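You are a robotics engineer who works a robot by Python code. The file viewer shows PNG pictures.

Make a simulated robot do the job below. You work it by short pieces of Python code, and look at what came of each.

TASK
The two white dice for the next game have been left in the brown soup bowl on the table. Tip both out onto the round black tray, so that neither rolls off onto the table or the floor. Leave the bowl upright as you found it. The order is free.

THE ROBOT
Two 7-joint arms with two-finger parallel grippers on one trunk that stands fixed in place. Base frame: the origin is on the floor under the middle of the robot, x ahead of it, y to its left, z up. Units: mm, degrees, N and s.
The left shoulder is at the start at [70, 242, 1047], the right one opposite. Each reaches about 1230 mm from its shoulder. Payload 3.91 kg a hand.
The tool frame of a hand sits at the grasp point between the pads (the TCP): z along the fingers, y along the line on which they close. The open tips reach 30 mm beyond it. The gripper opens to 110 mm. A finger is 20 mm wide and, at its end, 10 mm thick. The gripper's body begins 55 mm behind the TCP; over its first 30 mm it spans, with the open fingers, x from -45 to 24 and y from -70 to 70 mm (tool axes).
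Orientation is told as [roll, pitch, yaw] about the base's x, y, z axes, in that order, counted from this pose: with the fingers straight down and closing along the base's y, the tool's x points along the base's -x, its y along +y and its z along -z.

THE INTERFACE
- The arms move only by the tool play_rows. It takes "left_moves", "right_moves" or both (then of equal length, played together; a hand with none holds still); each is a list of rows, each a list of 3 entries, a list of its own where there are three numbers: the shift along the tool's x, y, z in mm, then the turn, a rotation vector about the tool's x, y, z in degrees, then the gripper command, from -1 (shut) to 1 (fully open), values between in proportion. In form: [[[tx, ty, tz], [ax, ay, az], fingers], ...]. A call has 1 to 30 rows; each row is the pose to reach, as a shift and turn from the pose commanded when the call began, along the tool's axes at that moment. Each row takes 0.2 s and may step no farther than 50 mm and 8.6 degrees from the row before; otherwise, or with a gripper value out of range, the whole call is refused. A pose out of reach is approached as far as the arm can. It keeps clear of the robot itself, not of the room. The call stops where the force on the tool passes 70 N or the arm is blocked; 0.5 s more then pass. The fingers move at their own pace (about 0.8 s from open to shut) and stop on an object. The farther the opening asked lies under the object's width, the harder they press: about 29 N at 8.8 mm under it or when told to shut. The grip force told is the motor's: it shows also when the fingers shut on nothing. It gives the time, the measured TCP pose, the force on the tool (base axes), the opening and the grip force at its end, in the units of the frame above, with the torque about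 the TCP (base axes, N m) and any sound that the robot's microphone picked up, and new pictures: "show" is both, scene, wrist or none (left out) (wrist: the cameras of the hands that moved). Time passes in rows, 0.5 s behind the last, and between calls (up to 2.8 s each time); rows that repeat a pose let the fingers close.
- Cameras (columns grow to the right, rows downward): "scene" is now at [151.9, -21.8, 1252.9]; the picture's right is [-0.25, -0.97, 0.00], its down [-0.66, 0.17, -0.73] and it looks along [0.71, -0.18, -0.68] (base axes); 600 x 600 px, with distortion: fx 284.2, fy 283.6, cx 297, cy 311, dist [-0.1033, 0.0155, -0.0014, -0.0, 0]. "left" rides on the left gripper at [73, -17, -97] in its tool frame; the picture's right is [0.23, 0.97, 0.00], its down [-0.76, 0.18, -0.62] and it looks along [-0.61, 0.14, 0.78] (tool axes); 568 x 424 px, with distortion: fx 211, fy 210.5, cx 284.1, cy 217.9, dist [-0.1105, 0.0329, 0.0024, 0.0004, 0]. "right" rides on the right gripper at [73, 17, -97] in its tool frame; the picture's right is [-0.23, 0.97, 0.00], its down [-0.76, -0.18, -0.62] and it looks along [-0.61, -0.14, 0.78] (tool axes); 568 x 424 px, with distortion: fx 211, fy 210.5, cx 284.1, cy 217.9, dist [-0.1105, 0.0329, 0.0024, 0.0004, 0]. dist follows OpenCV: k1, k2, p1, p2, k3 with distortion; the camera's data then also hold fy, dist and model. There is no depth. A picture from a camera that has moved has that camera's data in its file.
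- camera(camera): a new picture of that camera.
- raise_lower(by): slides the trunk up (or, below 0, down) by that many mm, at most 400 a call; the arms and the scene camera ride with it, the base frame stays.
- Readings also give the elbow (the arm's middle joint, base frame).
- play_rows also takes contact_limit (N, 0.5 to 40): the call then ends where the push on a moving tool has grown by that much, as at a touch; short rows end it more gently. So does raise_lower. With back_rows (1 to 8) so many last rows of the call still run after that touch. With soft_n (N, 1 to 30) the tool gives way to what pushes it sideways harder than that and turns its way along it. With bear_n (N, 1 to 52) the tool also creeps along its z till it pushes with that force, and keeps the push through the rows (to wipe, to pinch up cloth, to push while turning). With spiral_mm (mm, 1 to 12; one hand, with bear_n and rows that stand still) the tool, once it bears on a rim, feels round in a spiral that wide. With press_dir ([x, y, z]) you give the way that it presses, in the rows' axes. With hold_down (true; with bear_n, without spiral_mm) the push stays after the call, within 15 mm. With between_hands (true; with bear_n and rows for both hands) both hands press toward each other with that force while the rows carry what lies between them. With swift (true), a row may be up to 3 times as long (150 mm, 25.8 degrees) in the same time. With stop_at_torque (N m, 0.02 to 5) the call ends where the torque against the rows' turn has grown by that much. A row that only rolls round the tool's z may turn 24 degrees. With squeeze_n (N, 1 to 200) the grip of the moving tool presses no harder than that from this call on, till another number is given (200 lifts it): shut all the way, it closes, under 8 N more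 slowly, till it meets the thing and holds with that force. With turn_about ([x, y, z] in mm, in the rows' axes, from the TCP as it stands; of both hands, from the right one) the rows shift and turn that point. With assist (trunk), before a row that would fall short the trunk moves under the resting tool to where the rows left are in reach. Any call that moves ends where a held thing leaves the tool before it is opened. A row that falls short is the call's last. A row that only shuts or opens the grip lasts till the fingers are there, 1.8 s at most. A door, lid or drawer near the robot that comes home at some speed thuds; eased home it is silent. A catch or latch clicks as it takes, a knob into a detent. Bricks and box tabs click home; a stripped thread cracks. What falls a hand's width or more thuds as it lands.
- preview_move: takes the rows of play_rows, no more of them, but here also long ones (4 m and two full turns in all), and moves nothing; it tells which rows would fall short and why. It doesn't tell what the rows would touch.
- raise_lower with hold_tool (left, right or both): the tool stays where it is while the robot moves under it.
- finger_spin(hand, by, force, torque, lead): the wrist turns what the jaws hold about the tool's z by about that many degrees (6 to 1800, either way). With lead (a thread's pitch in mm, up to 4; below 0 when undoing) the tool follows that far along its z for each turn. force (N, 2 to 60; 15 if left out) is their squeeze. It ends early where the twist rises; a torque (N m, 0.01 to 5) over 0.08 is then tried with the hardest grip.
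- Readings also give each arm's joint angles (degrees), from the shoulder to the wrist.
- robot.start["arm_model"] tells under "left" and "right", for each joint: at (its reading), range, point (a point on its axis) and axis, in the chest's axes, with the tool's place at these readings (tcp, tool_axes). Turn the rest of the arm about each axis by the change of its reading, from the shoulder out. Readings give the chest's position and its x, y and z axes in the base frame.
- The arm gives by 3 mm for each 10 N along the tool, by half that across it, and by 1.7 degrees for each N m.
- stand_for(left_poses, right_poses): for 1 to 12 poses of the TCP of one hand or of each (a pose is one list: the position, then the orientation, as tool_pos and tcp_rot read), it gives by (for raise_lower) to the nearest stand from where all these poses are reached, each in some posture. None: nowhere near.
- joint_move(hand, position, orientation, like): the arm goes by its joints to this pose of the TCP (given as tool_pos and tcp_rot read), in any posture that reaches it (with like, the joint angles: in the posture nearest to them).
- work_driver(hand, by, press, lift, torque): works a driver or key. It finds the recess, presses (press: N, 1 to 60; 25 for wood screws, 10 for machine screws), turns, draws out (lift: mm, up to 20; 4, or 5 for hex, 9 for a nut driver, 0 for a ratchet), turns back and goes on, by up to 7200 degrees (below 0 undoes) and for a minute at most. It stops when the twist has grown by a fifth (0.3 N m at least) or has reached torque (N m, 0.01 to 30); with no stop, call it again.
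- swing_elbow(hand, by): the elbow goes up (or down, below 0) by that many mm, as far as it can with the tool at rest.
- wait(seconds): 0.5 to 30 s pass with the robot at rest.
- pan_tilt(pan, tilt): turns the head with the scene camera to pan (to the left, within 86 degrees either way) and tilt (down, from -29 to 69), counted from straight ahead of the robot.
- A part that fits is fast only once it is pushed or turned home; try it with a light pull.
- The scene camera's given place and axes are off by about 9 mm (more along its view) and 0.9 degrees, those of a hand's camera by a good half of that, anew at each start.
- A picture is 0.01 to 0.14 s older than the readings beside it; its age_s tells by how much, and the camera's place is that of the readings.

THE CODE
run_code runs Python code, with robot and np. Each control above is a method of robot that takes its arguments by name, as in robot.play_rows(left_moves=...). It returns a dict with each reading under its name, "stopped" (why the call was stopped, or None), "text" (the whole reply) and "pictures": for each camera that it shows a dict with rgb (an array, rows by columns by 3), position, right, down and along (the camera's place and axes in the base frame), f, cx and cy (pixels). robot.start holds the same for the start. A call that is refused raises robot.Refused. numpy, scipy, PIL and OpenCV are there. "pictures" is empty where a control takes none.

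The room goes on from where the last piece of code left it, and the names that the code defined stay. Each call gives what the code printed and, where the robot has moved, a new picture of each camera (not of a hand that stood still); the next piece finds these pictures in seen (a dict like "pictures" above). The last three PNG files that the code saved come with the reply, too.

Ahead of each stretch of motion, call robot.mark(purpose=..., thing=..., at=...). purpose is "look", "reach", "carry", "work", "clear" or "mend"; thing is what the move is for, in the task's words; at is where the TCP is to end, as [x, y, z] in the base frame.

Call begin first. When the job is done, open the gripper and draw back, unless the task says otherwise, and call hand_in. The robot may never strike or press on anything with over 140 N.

Request:
begin()

```text
The code runs in /workdir/runs/start0.
t: 0.0
left_tool_pos: [758.6, 448.7, 987.7]
left_tcp_rot: [0.0, 0.1, -0.1]
left_wrist_force: [0.0, -0.3, -0.5]
left_torque: [-0.01, 0.0, 0.0]
left_width: 109.9
left_finger_force: 0.0
left_joint angles: [71.5, 58.8, -49.5, 100.8, 84.2, -115.3, 37.2]
left_elbow: [368.2, 692.1, 975.6]
right_tool_pos: [821.8, -333.7, 1062.2]
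right_tcp_rot: [-0.1, 0.1, 0.0]
right_wrist_force: [-0.4, 0.4, 1.1]
right_torque: [0.01, 0.02, -0.01]
right_width: 109.7
right_finger_force: 0.0
right_joint angles: [87.2, 47.6, -62.2, 92.1, -91.5, 115.4, -136.3]
right_elbow: [457.7, -618.6, 1049.6]
trunk travel left (down, up): [-492.0, 448.0]
chest position: [10.0, -0.1, 1046.5]
chest axes: [[1.0, 0.0002, -0.0097], [-0.0002, 1.0, -0.0007], [0.0097, 0.0007, 1.0]]
head pan, tilt: [-14.2, 42.6]
at 0 s; pictures: scene, right, left
```

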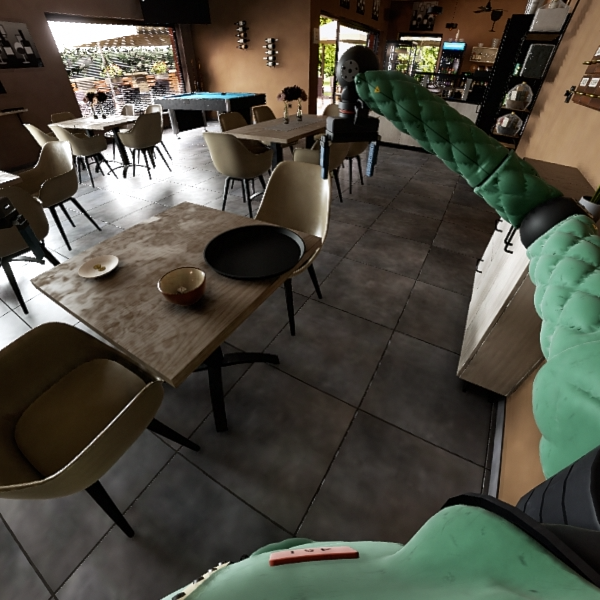

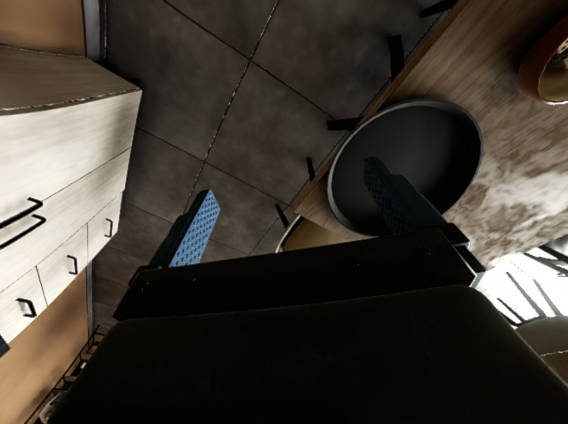

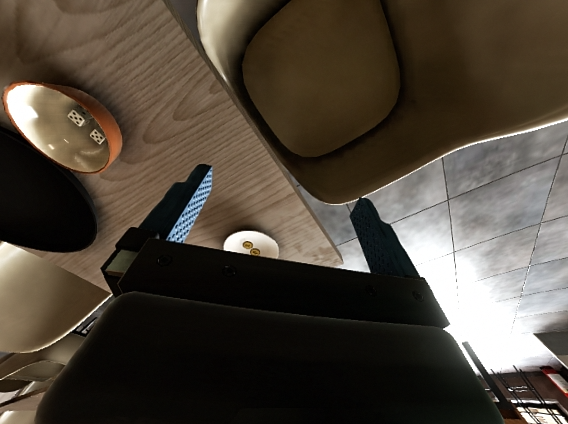

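```python
import cv2, pickle
from PIL import Image
S=robot.start
print(S.keys())
for k,p in S['pictures'].items():
    print(k,{a:(b if a!='rgb' else b.shape) for a,b in p.items()})
print(S['arm_model'])
def crop(p,x0,y0,x1,y1,s,name,gam=1.0):
    im=p['rgb'][y0:y1,x0:x1].astype(float)/255
    im=(im**gam*255).astype(np.uint8)
    im=cv2.resize(im,None,fx=s,fy=s,interpolation=cv2.INTER_CUBIC)
    Image.fromarray(im).save(name)
P0=S['pictures']
crop(P0['scene'],130,200,330,340,6,'a.png',0.7)
crop(P0['left'],0,60,160,270,5,'b.png',0.8)
crop(P0['right'],300,0,568,260,4,'c.png',0.7)
```

```text
dict_keys(['stopped', 'text', 't', 'left_tool_pos', 'left_tcp_rot', 'left_wrist_force', 'left_torque', 'left_width', 'left_finger_force', 'left_joint angles', 'left_elbow', 'right_tool_pos', 'right_tcp_rot', 'right_wrist_force', 'right_torque', 'right_width', 'right_finger_force', 'right_joint angles', 'right_elbow', 'trunk travel left (down, up)', 'chest position', 'chest axes', 'head pan, tilt', 'pictures', 'arm_model'])
scene {'position': array([ 151.9,  -21.8, 1252.9]), 'right': array([-0.2451, -0.9695,  0.0031]), 'down': array([-0.6631,  0.1653, -0.73  ]), 'along': array([ 0.7072, -0.1809, -0.6834]), 'f': 284.2, 'cx': 297.0, 'cy': 311.0, 'fy': 283.6, 'dist': array([-0.1033,  0.0155, -0.0014, -0.    ,  0.    ]), 'model': 'radial', 'age_s': 0.05, 'rgb': (600, 600, 3)}
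right {'position': array([ 747.8, -315.5, 1160.1]), 'right': array([ 2.263e-01,  9.740e-01, -5.000e-04]), 'down': array([ 0.762 , -0.1767,  0.623 ]), 'along': array([ 0.6067, -0.1413, -0.7822]), 'f': 211.0, 'cx': 284.1, 'cy': 217.9, 'fy': 210.5, 'dist': array([-0.1105,  0.0329,  0.0024,  0.0004,  0.    ]), 'model': 'radial', 'age_s': 0.045, 'rgb': (424, 568, 3)}
left {'position': array([ 685.2,  429.4, 1084.5]), 'right': array([-2.274e-01,  9.738e-01, -7.000e-04]), 'down': array([0.7618, 0.1783, 0.6228]), 'along': array([ 0.6066,  0.1411, -0.7823]), 'f': 211.0, 'cx': 284.1, 'cy': 217.9, 'fy': 210.5, 'dist': array([-0.1105,  0.0329,  0.0024,  0.0004,  0.    ]), 'model': 'radial', 'age_s': 0.024, 'rgb': (424, 568, 3)}
{'left': {'at': [71.47, 58.83, -49.51, 100.79, 84.23, -115.26, 37.18], 'range': [[-66.0, 170.0], [-23.0, 147.0], [-147.0, 147.0], [2.0, 144.0], [-164.0, 164.0], [-115.0, 115.0], [-172.0, 172.0]], 'point': [[59.8, 155.1, 1.4], [59.8, 241.7, 1.5], [139.7, 380.6, -24.3], [356.4, 689.9, -69.0], [493.9, 631.0, -1.8], [735.8, 445.3, 147.2], [736.8, 445.4, 92.2]], 'axis': [[0.0, -1.0, -0.0007], [0.3085, -0.0007, 0.9512], [-0.4923, -0.8558, 0.1591], [0.2939, -0.3354, -0.895], [-0.7127, 0.5471, -0.4391], [-0.6042, -0.7967, -0.0121], [-0.0182, -0.0014, 0.9998]], 'slides': [False, False, False, False, False, False, False], 'tcp': [739.3, 445.5, -42.7], 'tool_axes': [[-0.9998, 0.0001, -0.0182], [0.0001, 1.0, 0.0014], [0.0182, 0.0014, -0.9998]]}, 'right': {'at': [87.19, 47.56, -62.23, 92.11, -91.49, 115.4, -136.34], 'range': [[-66.0, 170.0], [-23.0, 147.0], [-147.0, 147.0], [2.0, 144.0], [-164.0, 164.0], [-115.0, 115.0], [-172.0, 172.0]], 'point': [[59.8, -156.6, 1.2], [59.8, -243.3, 1.2], [169.2, -363.0, -3.2], [449.4, -620.2, 2.9], [578.4, -547.1, 72.9], [797.5, -335.4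, 222.6], [798.5, -335.4, 167.6]], 'axis': [[0.0, -1.0, -0.0007], [-0.0394, 0.0007, -0.9992], [0.6743, -0.7379, -0.0271], [-0.3088, -0.3151, 0.8974], [0.6454, 0.6236, 0.4411], [-0.6903, 0.7234, -0.0125], [0.0184, 0.0002, -0.9998]], 'slides': [False, False, False, False, False, False, False], 'tcp': [801.0, -335.4, 32.7], 'tool_axes': [[-0.9998, -0.0001, -0.0184], [-0.0001, 1.0, 0.0002], [0.0184, 0.0002, -0.9998]]}}
at 0 s; pictures: a.png, b.png, c.png
```

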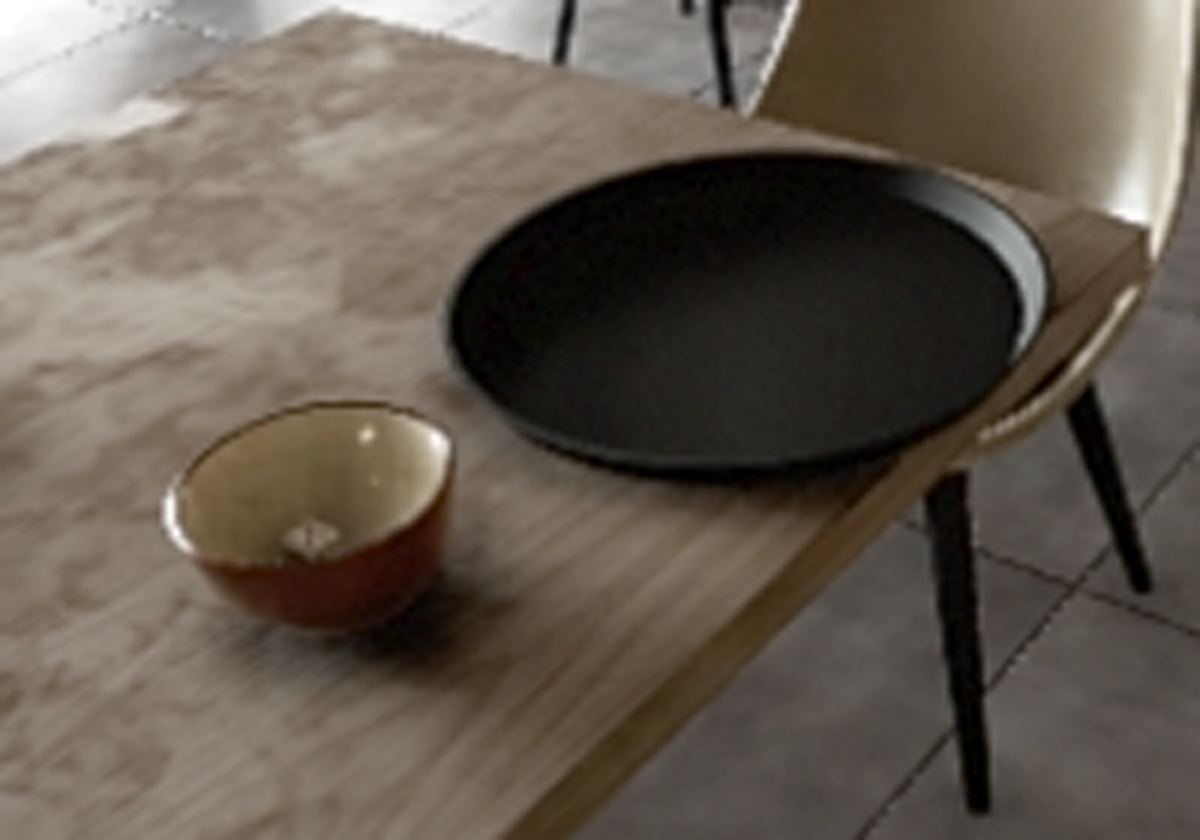

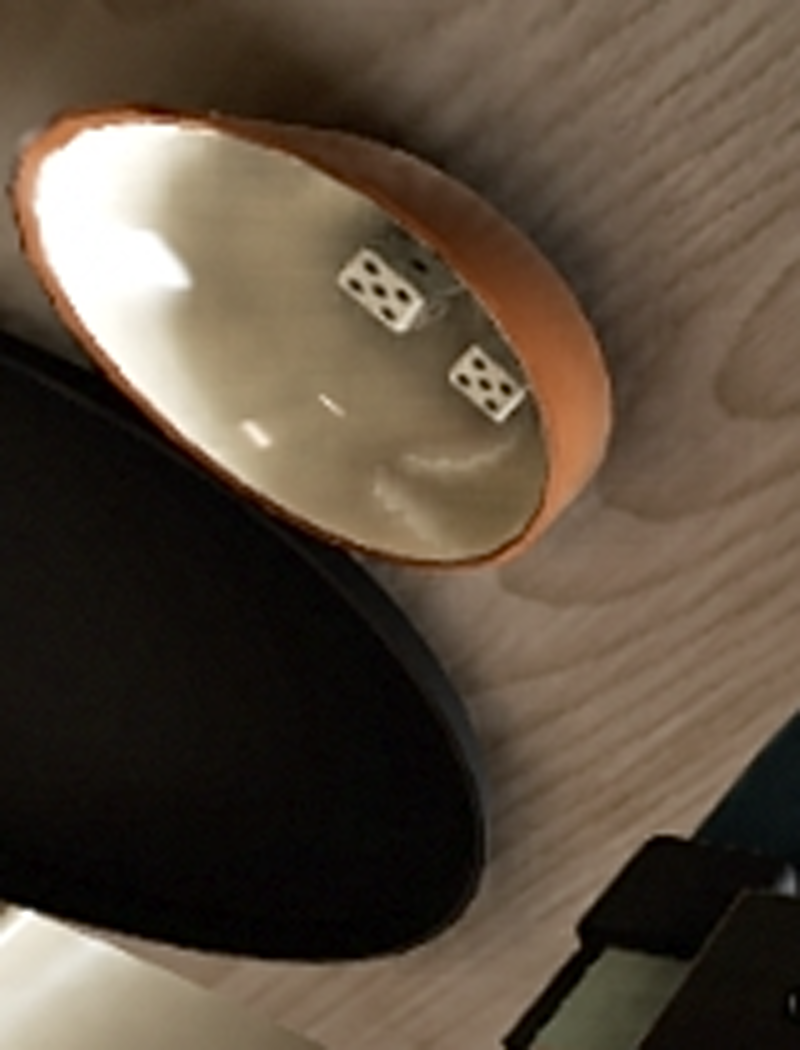

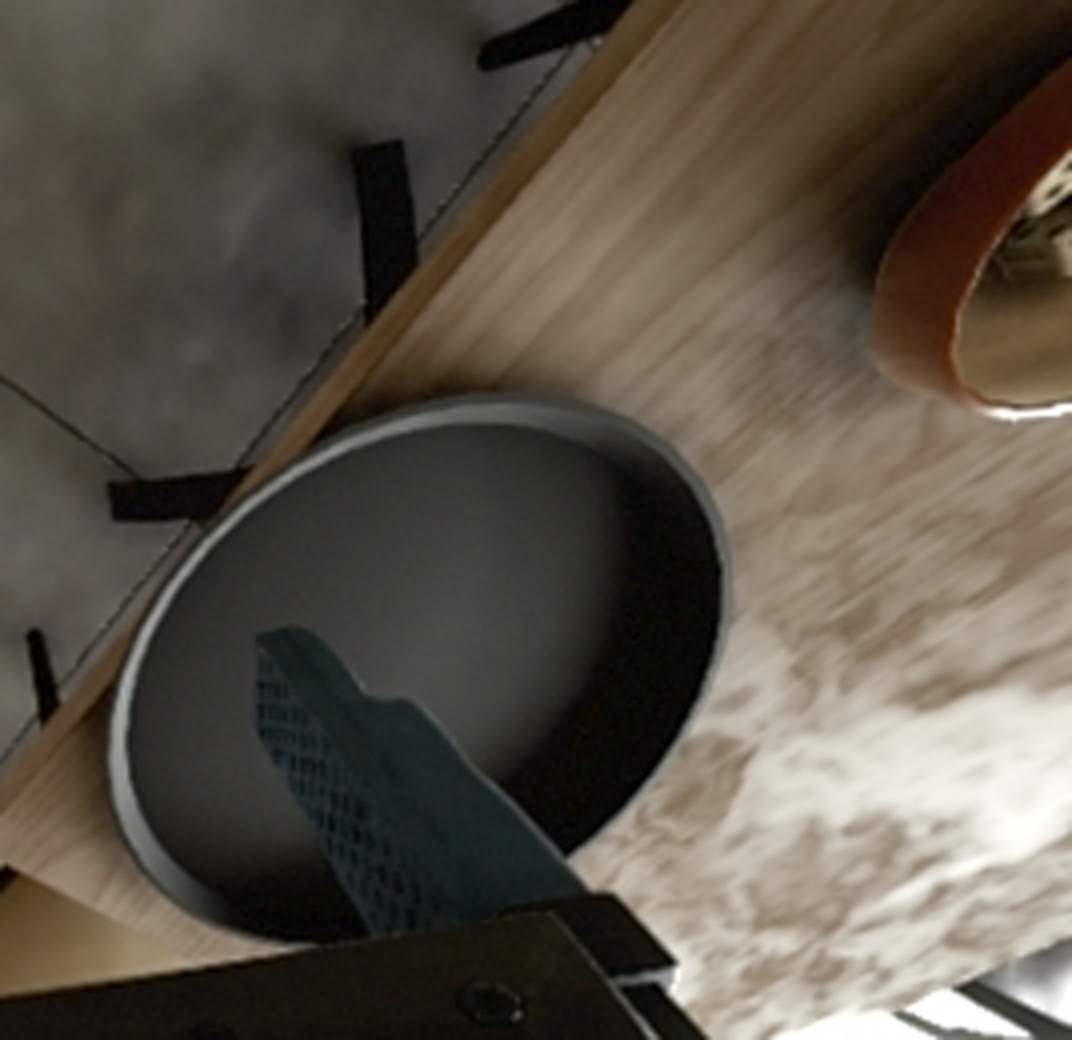

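```python
from scipy.optimize import least_squares
from scipy.spatial.transform import Rotation as Rot
def Kof(p): return np.array([[p['f'],0,p['cx']],[0,p['fy'],p['cy']],[0,0,1.]])
def rays(p,uv):
    uv=np.array(uv,float).reshape(-1,1,2)
    n=cv2.undistortPointsIter(uv,Kof(p),np.array(p['dist'],float),None,None,(3,100,1e-9)).reshape(-1,2)
    d=n[:,:1]*p['right']+n[:,1:]*p['down']+p['along']
    return d/np.linalg.norm(d,axis=1)[:,None]
def onz(p,uv,z):
    d=rays(p,uv); t=(z-p['position'][2])/d[:,2]
    return p['position']+d*t[:,None]
def proj(p,X):
    X=np.array(X,float).reshape(-1,3)-p['position']
    c=np.stack([X@p['right'],X@p['down'],X@p['along']],1)
    uv,_=cv2.projectPoints(c,np.zeros(3),np.zeros(3),Kof(p),np.array(p['dist'],float))
    return uv.reshape(-1,2)
def un(pts,x0,y0,s): return (np.array(pts,float)+0.5)/s-0.5+[x0,y0]
bowl_obs={'scene':un([(163,515),(180,472),(230,432),(290,405),(350,399),(410,408),(448,430),(456,460),(440,497),(400,530),(340,558),(270,570),(210,565),(175,545)],130,200,6),
'left':un([(12,200),(25,145),(75,110),(130,103),(220,115),(300,148),(400,206),(480,285),(538,378),(557,460),(540,530),(490,566),(430,571),(330,545),(230,485),(130,400),(55,305)],0,60,5),
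'right':un([(1072,135),(1017,202),(972,272),(947,340),(962,400),(1010,418),(1072,412)],300,0,4)}
tray_obs={'scene':un([(443,330),(470,265),(540,210),(650,165),(780,148),(900,160),(1000,200),(1050,265),(1045,330),(1000,385),(920,438),(820,465),(720,473),(620,462),(530,430),(465,380)],130,200,6),
'left':un([(350,555),(420,630),(470,740),(490,850),(470,915),(410,952),(330,962),(200,945),(50,915)],0,60,5),
'right':un([(490,393),(600,405),(690,470),(730,570),(715,690),(660,775),(580,850),(300,942),(220,925),(140,860),(108,760),(125,650),(190,545),(290,455),(390,410)],300,0,4)}
def fitc(obs,P,x0):
    def res(x):
        return np.concatenate([np.linalg.norm(onz(P[k],uv,x[2])[:,:2]-x[:2],axis=1)-x[3] for k,uv in obs.items()])
    r=least_squares(res,x0); return r.x,np.round(r.fun,1)
print(fitc(bowl_obs,P0,[750,100,800,70]))
print(fitc(tray_obs,P0,[850,-100,760,150]))
for nm,obs,zs in (('bowl',bowl_obs,(790,800,810,820,830)),('tray',tray_obs,(740,750,760,770,780))):
  for z in zs:
    out=[]
    for k,uv in obs.items():
        X=onz(P0[k],uv,z)[:,:2]
        r=least_squares(lambda x:np.linalg.norm(X-x[:2],axis=1)-x[2],[*X.mean(0),70])
        out.append((k,np.round(r.x,1).tolist(),round(r.fun.std(),1)))
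    print(nm,z,out)
```

```text
(array([836.29769485, 132.81149785, 786.0091304 ,  65.78023984]), array([ 3.4,  2.4,  1. ,  3.1,  0.2, -0.9,  0.3, -1. , -1.7, -2.9, -1.7,
       -0.3,  2.6,  3.7, -0.9, -1. , -0.7, -0.4,  0.4, -0.3,  0.1, -1.5,
       -2.4, -3.1, -2.8, -2.6, -2.6, -1.2, -1.4, -0.7, -1.1,  4.3,  2.9,
        2. ,  1.8,  1.4,  0.9,  0.9]))
(array([1030.54298372,  -97.00234223,  738.54237144,  177.80312583]), array([ 2.6,  3.3,  3.1,  7.5,  8.4,  6.4,  2.8, -3.9, -6. , -6.2, -0.4,
       -0.6, -1.1, -2.7, -4.1, -1.7, 10. , 10.6,  0.8, -3. , -1.7, -2.5,
       -4. , -8.1, -2. , -0.8, -1.5, -4.2, -4.1,  0.3, -2.3, -5.8, -5.2,
       -1.2,  0.9,  2.3,  4.6,  3.7,  3.9,  1.5]))
bowl 790 [('scene', [831.2, 133.8, 65.8], np.float64(1.0)), ('left', [833.3, 136.1, 63.5], np.float64(0.5)), ('right', [832.6, 129.3, 69.0], np.float64(0.3))]
bowl 800 [('scene', [816.6, 130.5, 64.4], np.float64(1.0)), ('left', [828.3, 146.1, 61.3], np.float64(0.5)), ('right', [830.3, 117.3, 67.2], np.float64(0.3))]
bowl 810 [('scene', [801.9, 127.1, 63.0], np.float64(1.0)), ('left', [823.2, 156.0, 59.2], np.float64(0.5)), ('right', [828.0, 105.3, 65.3], np.float64(0.3))]
bowl 820 [('scene', [787.2, 123.7, 61.6], np.float64(1.0)), ('left', [818.2, 166.0, 57.0], np.float64(0.5)), ('right', [825.7, 93.3, 63.4], np.float64(0.3))]
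bowl 830 [('scene', [772.5, 120.4, 60.1], np.float64(1.0)), ('left', [813.2, 176.0, 54.9], np.float64(0.5)), ('right', [823.4, 81.3, 61.6], np.float64(0.3))]
tray 740 [('scene', [1033.2, -95.8, 178.3], np.float64(2.5)), ('left', [1017.3, -97.9, 183.8], np.float64(2.3)), ('right', [1027.2, -100.7, 176.2], np.float64(1.9))]
tray 750 [('scene', [1016.0, -94.4, 174.8], np.float64(2.4)), ('left', [1007.6, -82.6, 178.4], np.float64(2.2)), ('right', [1020.6, -105.8, 172.0], np.float64(1.9))]
tray 760 [('scene', [998.8, -92.9, 171.3], np.float64(2.4)), ('left', [998.0, -67.3, 173.1], np.float64(2.2)), ('right', [1013.9, -110.9, 167.8], np.float64(1.8))]
tray 770 [('scene', [981.7, -91.5, 167.9], np.float64(2.3)), ('left', [988.4, -52.0, 167.8], np.float64(2.1)), ('right', [1007.3, -116.0, 163.6], np.float64(1.8))]
tray 780 [('scene', [964.5, -90.1, 164.4], np.float64(2.3)), ('left', [978.7, -36.7, 162.4], np.float64(2.0)), ('right', [1000.6, -121.1, 159.4], np.float64(1.8))]
at 0 s; pictures: none, as the robot has not moved
```

```python
crop(P0['scene'],20,180,340,410,4,'a.png',0.7)
crop(P0['left'],150,130,400,330,5,'b.png',0.8)
crop(P0['right'],260,150,380,270,8,'c.png',0.6)
```

```text
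at 0 s; pictures: a.png, b.png, c.png
```

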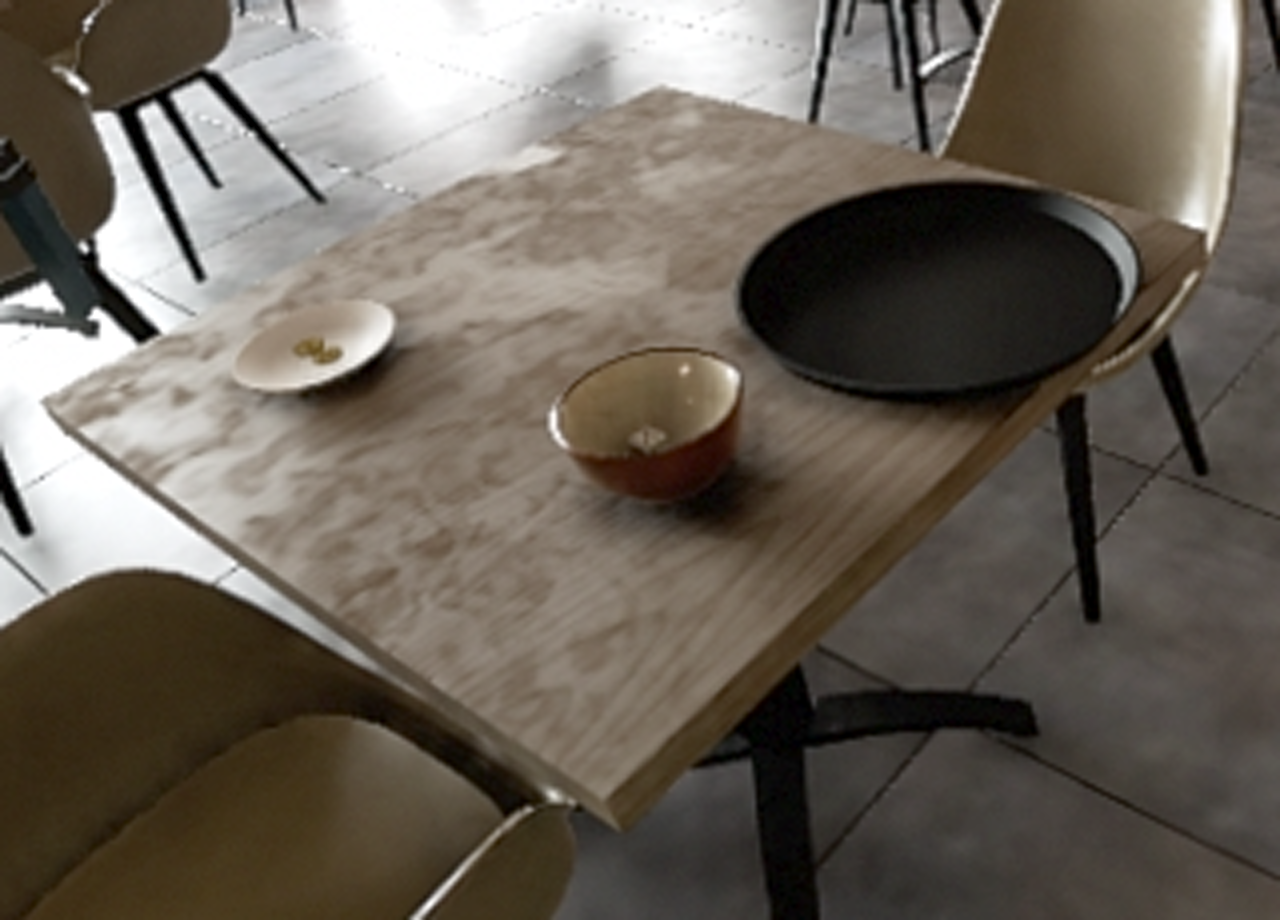

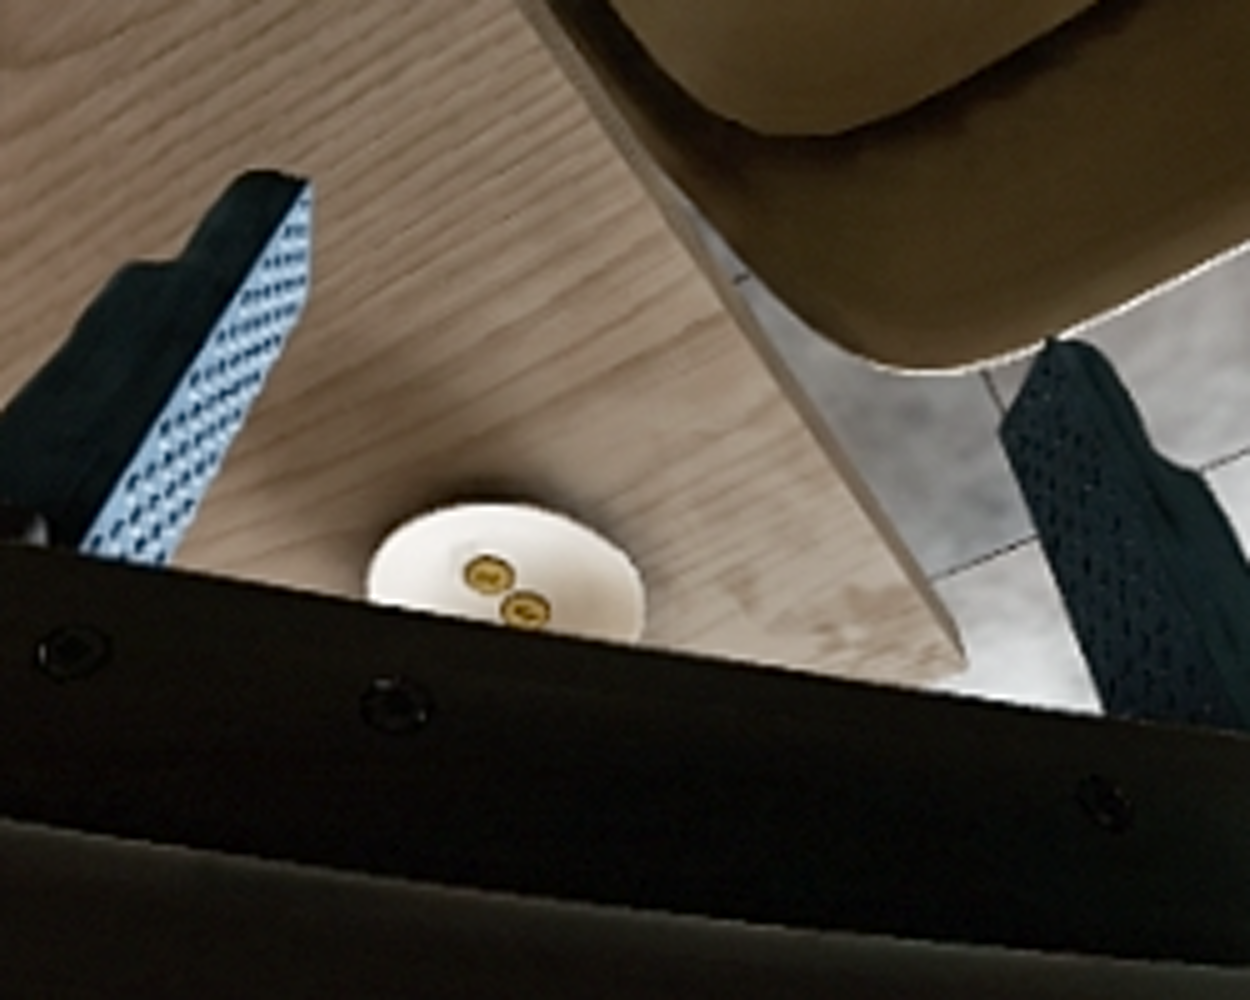

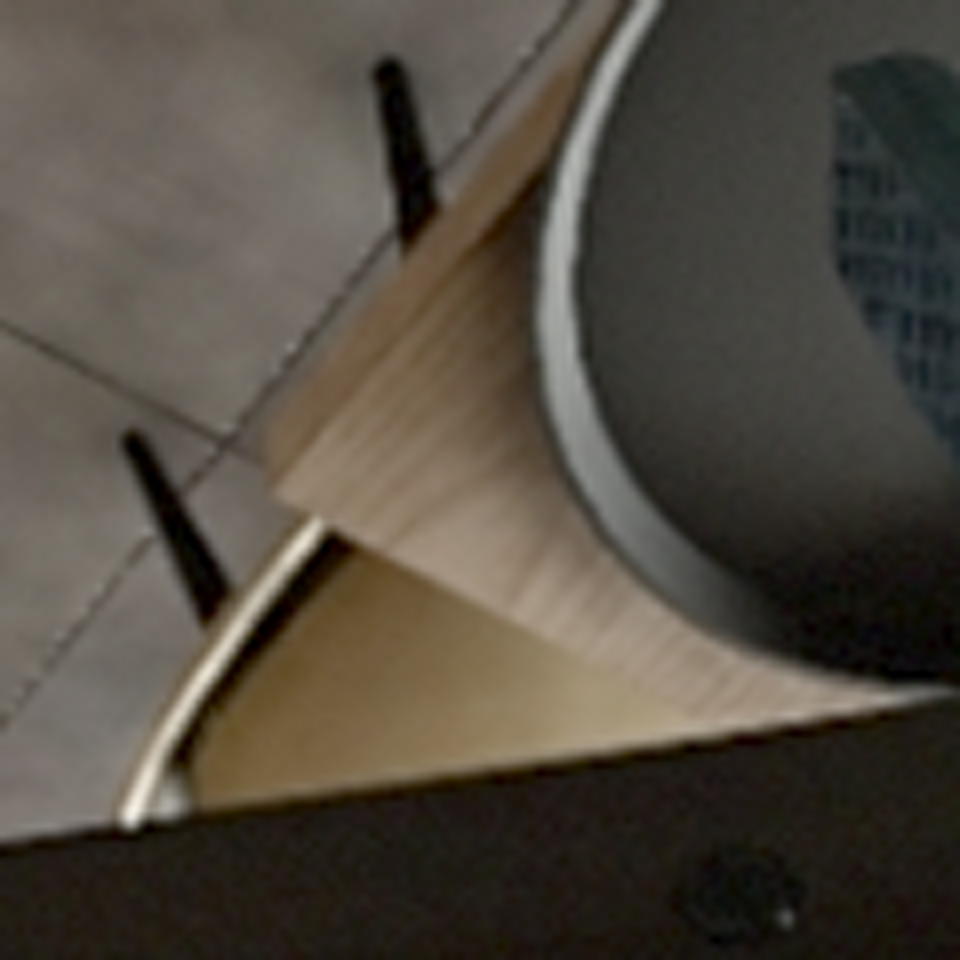

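```python
def tri(obs):
    A=np.zeros((3,3));b=np.zeros(3);L=[]
    for p,uv in obs:
        d=rays(p,uv)[0];M=np.eye(3)-np.outer(d,d);A+=M;b+=M@p['position'];L.append((M,p['position']))
    X=np.linalg.solve(A,b)
    return np.round(X,1),[round(float(np.linalg.norm(M@(X-o))),1) for M,o in L]
sc=lambda u:un([u],20,180,4)
print('left corner',tri([(P0['scene'],sc((43,402))),(P0['left'],un([(968,666)],150,130,5))]))
print('right corner',tri([(P0['scene'],sc((1207,234))),(P0['right'],un([(275,493)],260,150,8))]))
print('coin',tri([(P0['scene'],sc((327,356))),(P0['left'],un([(489,574)],150,130,5))]))
print('coin',tri([(P0['scene'],sc((309,347))),(P0['left'],un([(525,610)],150,130,5))]))
print('die far',tri([(P0['scene'],un([(312,535)],130,200,6)),(P0['left'],un([(486,384)],0,60,5))]))
for z in (710,720):
    print(z,np.round(onz(P0['scene'],un([(43,402),(660,87),(1207,234),(606,799)],20,180,4),z)))
    print(np.round(onz(P0['left'],un([(520,0),(700,265),(968,666)],150,130,5),z)))
    print(np.round(onz(P0['right'],un([(690,0),(450,285),(0,830)],300,0,4),z)))
for z in (735,740,745):
    print(np.round(onz(P0['left'],un([(368,248),(424,298),(397,333),(338,280),(476,345),(524,390),(500,421),(450,374)],0,60,5),z)).tolist())
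```

```text
left corner (array([1075.2,  686. ,  722.7]), [4.5, 4.5])
right corner (array([1080.6, -360.7,  714.7]), [5.8, 5.8])
coin (array([1049. ,  427.2,  737.1]), [2.3, 2.3])
coin (array([1068.8,  447.3,  737.4]), [2.7, 2.7])
die far (array([847.5, 145.2, 746.8]), [0.1, 0.1])
710 [[1092.  704.  710.]
 [1629.  183.  710.]
 [1094. -359.  710.]
 [ 562.  167.  710.]]
[[ 797.  401.  710.]
 [ 885.  487.  710.]
 [1093.  693.  710.]]
[[ 735.  -11.  710.]
 [ 810.  -88.  710.]
 [1071. -349.  710.]]
720 [[1075.  691.  720.]
 [1602.  180.  720.]
 [1076. -353.  720.]
 [ 554.  164.  720.]]
[[ 794.  402.  720.]
 [ 879.  485.  720.]
 [1082.  686.  720.]]
[[ 735.  -18.  720.]
 [ 809.  -93.  720.]
 [1064. -348.  720.]]
[[814.0, 111.0, 735.0], [827.0, 123.0, 735.0], [841.0, 110.0, 735.0], [827.0, 97.0, 735.0], [839.0, 136.0, 735.0], [853.0, 149.0, 735.0], [866.0, 137.0, 735.0], [852.0, 124.0, 735.0]]
[[812.0, 115.0, 740.0], [825.0, 128.0, 740.0], [838.0, 115.0, 740.0], [825.0, 102.0, 740.0], [837.0, 140.0, 740.0], [850.0, 153.0, 740.0], [863.0, 141.0, 740.0], [849.0, 128.0, 740.0]]
[[810.0, 120.0, 745.0], [823.0, 132.0, 745.0], [836.0, 119.0, 745.0], [823.0, 107.0, 745.0], [835.0, 144.0, 745.0], [848.0, 157.0, 745.0], [861.0, 145.0, 745.0], [847.0, 132.0, 745.0]]
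at 0 s; pictures: none, as the robot has not moved
```

```python
sil={'scene':un([(190,563),(215,590),(260,620),(320,633),(380,620),(430,580),(450,520)],130,200,6),
'left':un([(330,128),(420,160),(520,240),(590,335),(612,410),(595,480)],0,60,5),
'right':un([(1072,58),(1000,120),(920,200),(880,270),(872,330),(885,375)],300,0,4)}
zr=788
for k in sil:
    X=onz(P0[k],bowl_obs[k],zr)[:,:2]
    c=least_squares(lambda x:np.linalg.norm(X-x[:2],axis=1)-x[2],[*X.mean(0),70]).x
    print(k,np.round(c,1))
    for z in range(788,715,-8):
        r=np.linalg.norm(onz(P0[k],sil[k],z)[:,:2]-c[:2],axis=1)
        print('  ',z,np.round(r.min(),1),np.round(r))
```

```text
scene [834.2 134.5  66.1]
   788 70.4 [ 70.  81.  98. 112. 115. 104.  80.]
   780 66.0 [ 66.  73.  89. 102. 105.  94.  72.]
   772 63.4 [63. 67. 80. 92. 95. 85. 66.]
   764 60.8 [63. 62. 71. 83. 85. 76. 61.]
   756 57.5 [64. 58. 63. 73. 75. 67. 58.]
   748 56.1 [68. 57. 56. 63. 65. 59. 56.]
   740 50.0 [73. 58. 50. 53. 55. 52. 57.]
   732 44.0 [79. 60. 46. 44. 45. 46. 60.]
   724 35.1 [87. 65. 43. 35. 35. 41. 65.]
   716 25.9 [95. 71. 43. 27. 26. 39. 71.]
left [834.3 134.1  63.9]
   788 73.6 [74. 81. 84. 86. 83. 75.]
   780 69.2 [69. 75. 78. 79. 77. 70.]
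   772 65.3 [65. 70. 71. 73. 71. 66.]
   764 62.0 [62. 65. 65. 66. 66. 63.]
   756 58.6 [60. 60. 59. 60. 61. 60.]
   748 52.3 [58. 56. 52. 53. 56. 59.]
   740 46.2 [57. 53. 46. 47. 51. 58.]
   732 40.2 [58. 50. 40. 41. 48. 58.]
   724 34.5 [59. 48. 35. 35. 45. 60.]
   716 29.1 [61. 47. 29. 29. 42. 62.]
right [833.1 131.8  69.4]
   788 86.9 [ 92.  96. 101. 100.  94.  87.]
   780 80.9 [84. 88. 93. 92. 87. 81.]
   772 75.4 [77. 81. 86. 85. 80. 75.]
   764 70.4 [71. 73. 78. 78. 73. 70.]
   756 63.9 [64. 66. 70. 70. 67. 66.]
   748 57.7 [58. 59. 63. 63. 61. 63.]
   740 51.9 [52. 52. 55. 56. 56. 60.]
   732 45.3 [47. 45. 48. 48. 51. 58.]
   724 39.1 [42. 39. 40. 42. 47. 58.]
   716 32.5 [39. 33. 33. 35. 44. 59.]
at 0 s; pictures: none, as the robot has not moved
```

```python
R0=np.diag([-1.,1,-1])
def Rof(rpy): return Rot.from_euler('xyz',rpy,degrees=True).as_matrix()@R0
def rpyof(R): return Rot.from_matrix(R@R0).as_euler('xyz',degrees=True)
cmd={'p':np.array(S['left_tool_pos'],float),'R':Rof(S['left_tcp_rot'])}
def rows_of(poses):
    out=[]
    for p,R,w in poses:
        out.append([(cmd['R'].T@(np.array(p)-cmd['p'])).tolist(),Rot.from_matrix(cmd['R'].T@R).as_rotvec(degrees=True).tolist(),float(np.clip(w/55-1,-1,1))])
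    return out
def steps(poses):
    ps=[(cmd['p'],cmd['R'],0)]+list(poses)
    return [(round(float(np.linalg.norm(b[0]-a[0])),1),round(float(np.degrees(Rot.from_matrix(a[1].T@b[1]).magnitude())),1)) for a,b in zip(ps,ps[1:])]
def play(poses,**kw):
    r=robot.play_rows(left_moves=rows_of(poses),**kw)
    if r['stopped']: cmd['p']=np.array(r['left_tool_pos'],float);cmd['R']=Rof(r['left_tcp_rot'])
    else: cmd['p']=np.array(poses[-1][0],float);cmd['R']=poses[-1][1]
    print(r['text']);return r
def slerp(Ra,Rb,s): return Ra@Rot.from_rotvec(Rot.from_matrix(Ra.T@Rb).as_rotvec()*s).as_matrix()
ease=lambda t:0.5-0.5*np.cos(np.pi*np.clip(t,0,1))
psi=10;lean=13
u=np.array([-np.sin(np.radians(psi)),np.cos(np.radians(psi)),0]);ax=np.array([np.cos(np.radians(psi)),np.sin(np.radians(psi)),0])
C=np.array([834,133.5,788.]);RB=65
Rg=Rof([lean,0,psi]);G=C-u*(RB-2.5)+[0,0,-2]
PRE=G-Rg[:,2]*70
T=np.array([1028,-98,724.])
lip_t=Rg.T@(C+u*RB-G)
def pourpose(th,lip):
    R=Rot.from_rotvec(-ax*np.radians(th)).as_matrix()@Rg
    return lip-R@lip_t,R
test=[(PRE,Rg,45),(G,Rg,45),(G+[0,0,60],Rg,45)]
for th,h in ((0,110),(30,70),(60,35),(90,15),(110,10),(130,10)):
    p,R=pourpose(th,T-u*40+[0,0,h]);test.append((p,R,45));print(th,np.round(p),np.round(rpyof(R)))
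print(robot.preview_move(left_moves=rows_of(test))['text'])
```

```text
0 [1057. -263.  832.] [13.  0. 10.]
30 [1054. -247.  856.] [-17.   0.  10.]
60 [1046. -202.  868.] [-47.   0.  10.]
90 [1035. -139.  866.] [-77.   0.  10.]
110 [1028.  -96.  854.] [-97.   0.  10.]
130 [1021.  -58.  833.] [-117.    0.   10.]
left hand would fall short: row 4, 5, 6 (row 4: joint 2 at its end (1 is at the shoulder); short by 110.0 mm and 0.0 degrees; another posture of the arm reaches the last pose; with assist the robot looks for a place from which the rows are in reach)
at 0 s; pictures: scene
```

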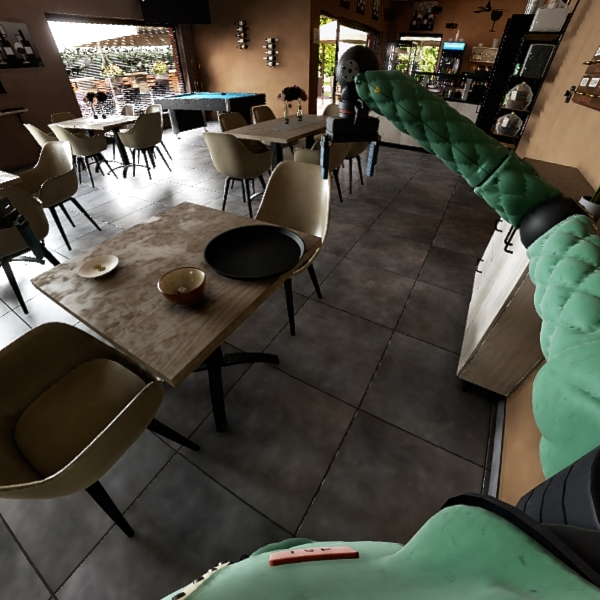

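```python
HAND='right'
cmd={'p':np.array(S['right_tool_pos'],float),'R':Rof(S['right_tcp_rot'])}
def play(poses,**kw):
    r=robot.play_rows(right_moves=rows_of(poses),**kw)
    if r['stopped']: cmd['p']=np.array(r['right_tool_pos'],float);cmd['R']=Rof(r['right_tcp_rot'])
    else: cmd['p']=np.array(poses[-1][0],float);cmd['R']=poses[-1][1]
    print(r['text']);return r
def setup(psi_):
    global psi,u,ax,Rg,G,PRE,lip_t
    psi=psi_
    u=-np.array([-np.sin(np.radians(psi)),np.cos(np.radians(psi)),0]);ax=-np.array([np.cos(np.radians(psi)),np.sin(np.radians(psi)),0])
    Rg=Rof([-lean,0,psi]);G=C-u*(RB-2.5)+[0,0,-2];PRE=G-Rg[:,2]*70
    lip_t=Rg.T@(C+u*RB-G)
for ps in (-15,0,15):
    setup(ps)
    test=[(PRE,Rg,45),(G,Rg,45),(G+[0,0,60],Rg,45)]
    print(ps,np.round(G),np.round(PRE))
    for th,h in ((0,110),(30,70),(60,35),(90,15),(110,10),(125,10),(140,10)):
        p,R=pourpose(th,T-u*35+[-10,0,h]);test.append((p,R,45));print(th,np.round(p),np.round(rpyof(R)))
    print(robot.preview_move(right_moves=rows_of(test))['text'])
```

```text
-15 [850. 194. 786.] [854. 209. 854.]
0 [1060.   59.  832.] [-13.   0. -15.]
30 [1056.   43.  856.] [ 17.   0. -15.]
60 [ 1.044e+03 -1.000e+00  8.680e+02] [ 47.   0. -15.]
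90 [1028.  -62.  866.] [ 77.   0. -15.]
110 [1016. -104.  854.] [ 97.   0. -15.]
125 [1009. -133.  840.] [112.  -0. -15.]
140 [1002. -157.  817.] [127.   0. -15.]
right hand would fall short: row 4, 10 (row 4: the arm is stretched; short by 22.0 mm and 0.0 degrees; another posture of the arm reaches the last pose; with assist the robot looks for a place from which the rows are in reach)
0 [834. 196. 786.] [834. 212. 854.]
0 [1018.   64.  832.] [-13.   0.   0.]
30 [1018.   48.  856.] [17.  0.  0.]
60 [1018.    2.  868.] [47.  0.  0.]
90 [1018.  -61.  866.] [77.  0.  0.]
110 [1018. -105.  854.] [97.  0.  0.]
125 [1018. -134.  840.] [112.   0.   0.]
140 [1018. -159.  817.] [127.   0.   0.]
right hand would fall short: row 10 (row 10: joint 7 at its end (1 is at the shoulder); short by 9.0 mm and 4.0 degrees; another posture of the arm reaches the last pose; with assist the robot looks for a place from which the rows are in reach)
15 [818. 194. 786.] [814. 209. 854.]
0 [976.  59. 832.] [-13.   0.  15.]
30 [980.  43. 856.] [17.  0. 15.]
60 [992.  -1. 868.] [47.  0. 15.]
90 [1008.  -62.  866.] [77.  0. 15.]
110 [1020. -104.  854.] [97.  0. 15.]
125 [1027. -133.  840.] [112.   0.  15.]
140 [1034. -157.  817.] [127.   0.  15.]
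right hand would fall short: row 8, 9, 10 (row 8: joint 7 at its end (1 is at the shoulder); short by 3.0 mm and 1.0 degrees; the last pose is in reach with the trunk moved by -100.0 mm; with assist the robot looks for a place from which the rows are in reach)
at 0 s; pictures: scene
```

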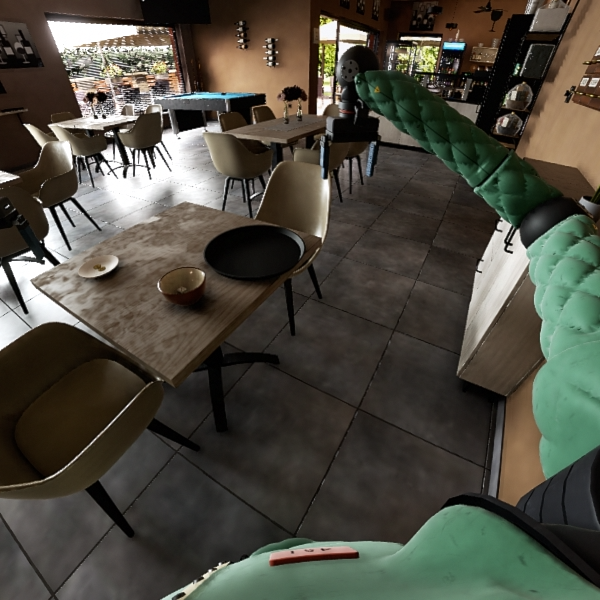

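```python
for ps in (-20,-15,-10,-5):
    setup(ps)
    test=[(PRE,Rg,45),(G,Rg,45),(G+[0,0,60],Rg,45)]
    for th,h in ((20,85),(30,70),(45,50),(60,35),(75,22),(90,15),(100,10),(110,10),(120,10),(125,10),(130,10),(135,10),(140,10)):
        p,R=pourpose(th,T-u*35+[-20,0,h]);test.append((p,R,45))
    print(ps,robot.preview_move(right_moves=rows_of(test))['text'])
```

```text
-20 right hand would fall short: row 16 (row 16: the arm would meet the robot's body; short by 10.0 mm and 5.0 degrees; another posture of the arm reaches the last pose; with assist the robot looks for a place from which the rows are in reach)
-15 right hand would fall short: row 16 (row 16: joint 7 at its end (1 is at the shoulder); short by 5.0 mm and 2.0 degrees; another posture of the arm reaches the last pose; with assist the robot looks for a place from which the rows are in reach)
-10 every row is in reach
-5 every row is in reach
at 0 s; pictures: scene
```

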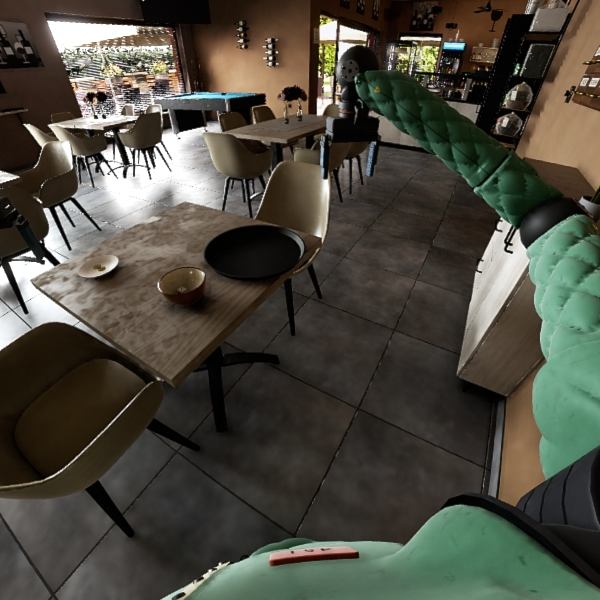

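```python
setup(-8)
p0,Ra=cmd['p'].copy(),cmd['R'].copy();ctl=np.array([843,195,975.])
N=19;poses=[]
for i in range(1,N+1):
    s=ease(i/N)
    poses.append(s)
ss=np.linspace(0,1,400);B=((1-ss)**2)[:,None]*p0+(2*ss*(1-ss))[:,None]*ctl+(ss**2)[:,None]*PRE
L=np.r_[0,np.cumsum(np.linalg.norm(np.diff(B,axis=0),axis=1))]
def trap(N,a=4):
    v=np.array([min(1,(i+0.5)/a,(N-i-0.5)/a) for i in range(N)]);return np.cumsum(v)/v.sum()
poses=[(np.array([np.interp(s*L[-1],L,B[:,k]) for k in range(3)]),slerp(Ra,Rg,s),110+(46-110)*s) for s in trap(18)]
print(steps(poses))
pv=robot.preview_move(right_moves=rows_of(poses))['text'];print(pv)
if 'every row' in pv:
    robot.mark(purpose='reach',thing='brown soup bowl',at=np.round(G).tolist())
    r=play(poses)
```

```text
[(5.4, 0.1), (16.2, 0.4), (26.9, 0.7), (37.7, 0.9), (43.1, 1.1), (43.1, 1.1), (43.1, 1.1), (43.1, 1.1), (43.1, 1.1), (43.1, 1.1), (43.1, 1.1), (43.1, 1.1), (43.1, 1.1), (43.0, 1.1), (37.6, 0.9), (26.8, 0.7), (16.1, 0.4), (5.4, 0.1)]
every row is in reach
t: 5.1
left_tool_pos: [758.8, 448.8, 987.2]
left_tcp_rot: [0.0, 0.1, -0.1]
left_wrist_force: [-0.2, -1.9, -0.1]
left_torque: [-0.01, -0.02, -0.02]
left_width: 109.9
left_finger_force: 0.1
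left_joint angles: [71.8, 58.7, -49.8, 101.0, 84.3, -115.5, 37.6]
left_elbow: [365.8, 689.6, 974.0]
right_tool_pos: [844.4, 210.0, 857.4]
right_tcp_rot: [-12.8, 0.1, -8.2]
right_wrist_force: [0.8, -0.9, -0.2]
right_torque: [0.01, 0.03, -0.01]
right_width: 45.2
right_finger_force: 0.0
right_joint angles: [93.3, -0.9, -94.6, 66.3, -88.7, 99.0, -105.1]
right_elbow: [610.7, -196.3, 1074.5]
right joints allow a turn about the tool's z of: [280.0, -60.0]
trunk travel left (down, up): [-492.0, 448.0]
chest position: [11.9, 5.4, 1046.3]
chest axes: [[0.9999, -0.0001, -0.0106], [0.0, 1.0, -0.0047], [0.0106, 0.0047, 0.9999]]
head pan, tilt: [-14.2, 42.6]
at 5 s; pictures: scene, right
```

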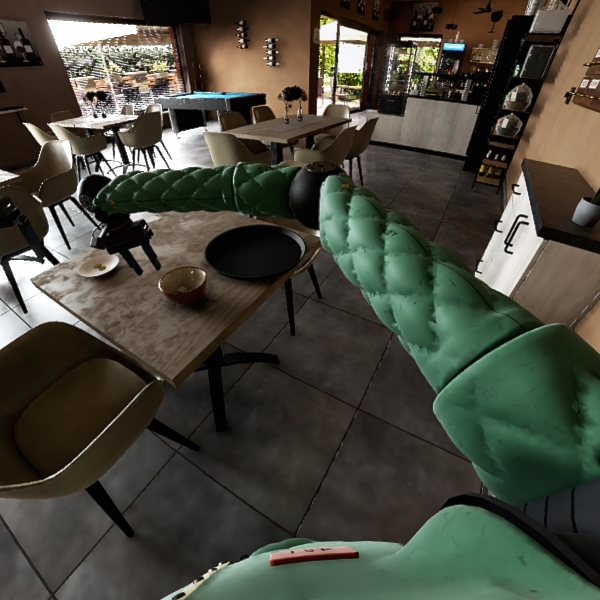

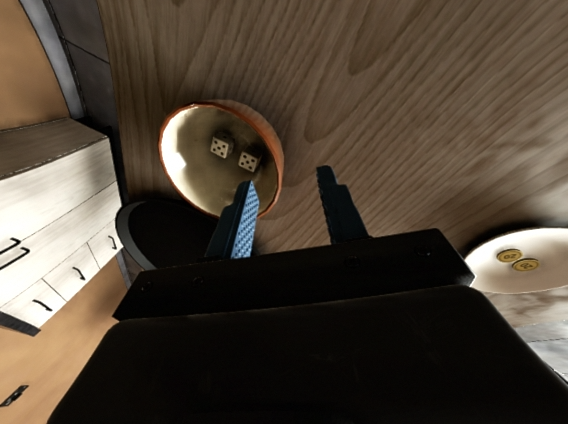

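```python
P1=dict(seen)
rr=robot.camera(camera='left');P1['left']=rr['pictures']['left']
rr=robot.camera(camera='right');P1['right']=rr['pictures']['right'];print(rr['text'])
print(cmd['p'],P1['right']['position'],seen['right']['position'])
crop(P1['right'],145,85,375,255,5,'a.png',0.7)
crop(P1['scene'],70,170,230,320,7,'b.png',0.6)
crop(P1['left'],0,0,284,290,4,'c.png',0.7)
```

```text
taken
[844.88981832 210.98508353 854.20590453] [776.2 258.  948.1] [776.2 258.  948.1]
at 5 s; pictures: a.png, b.png, c.png
```

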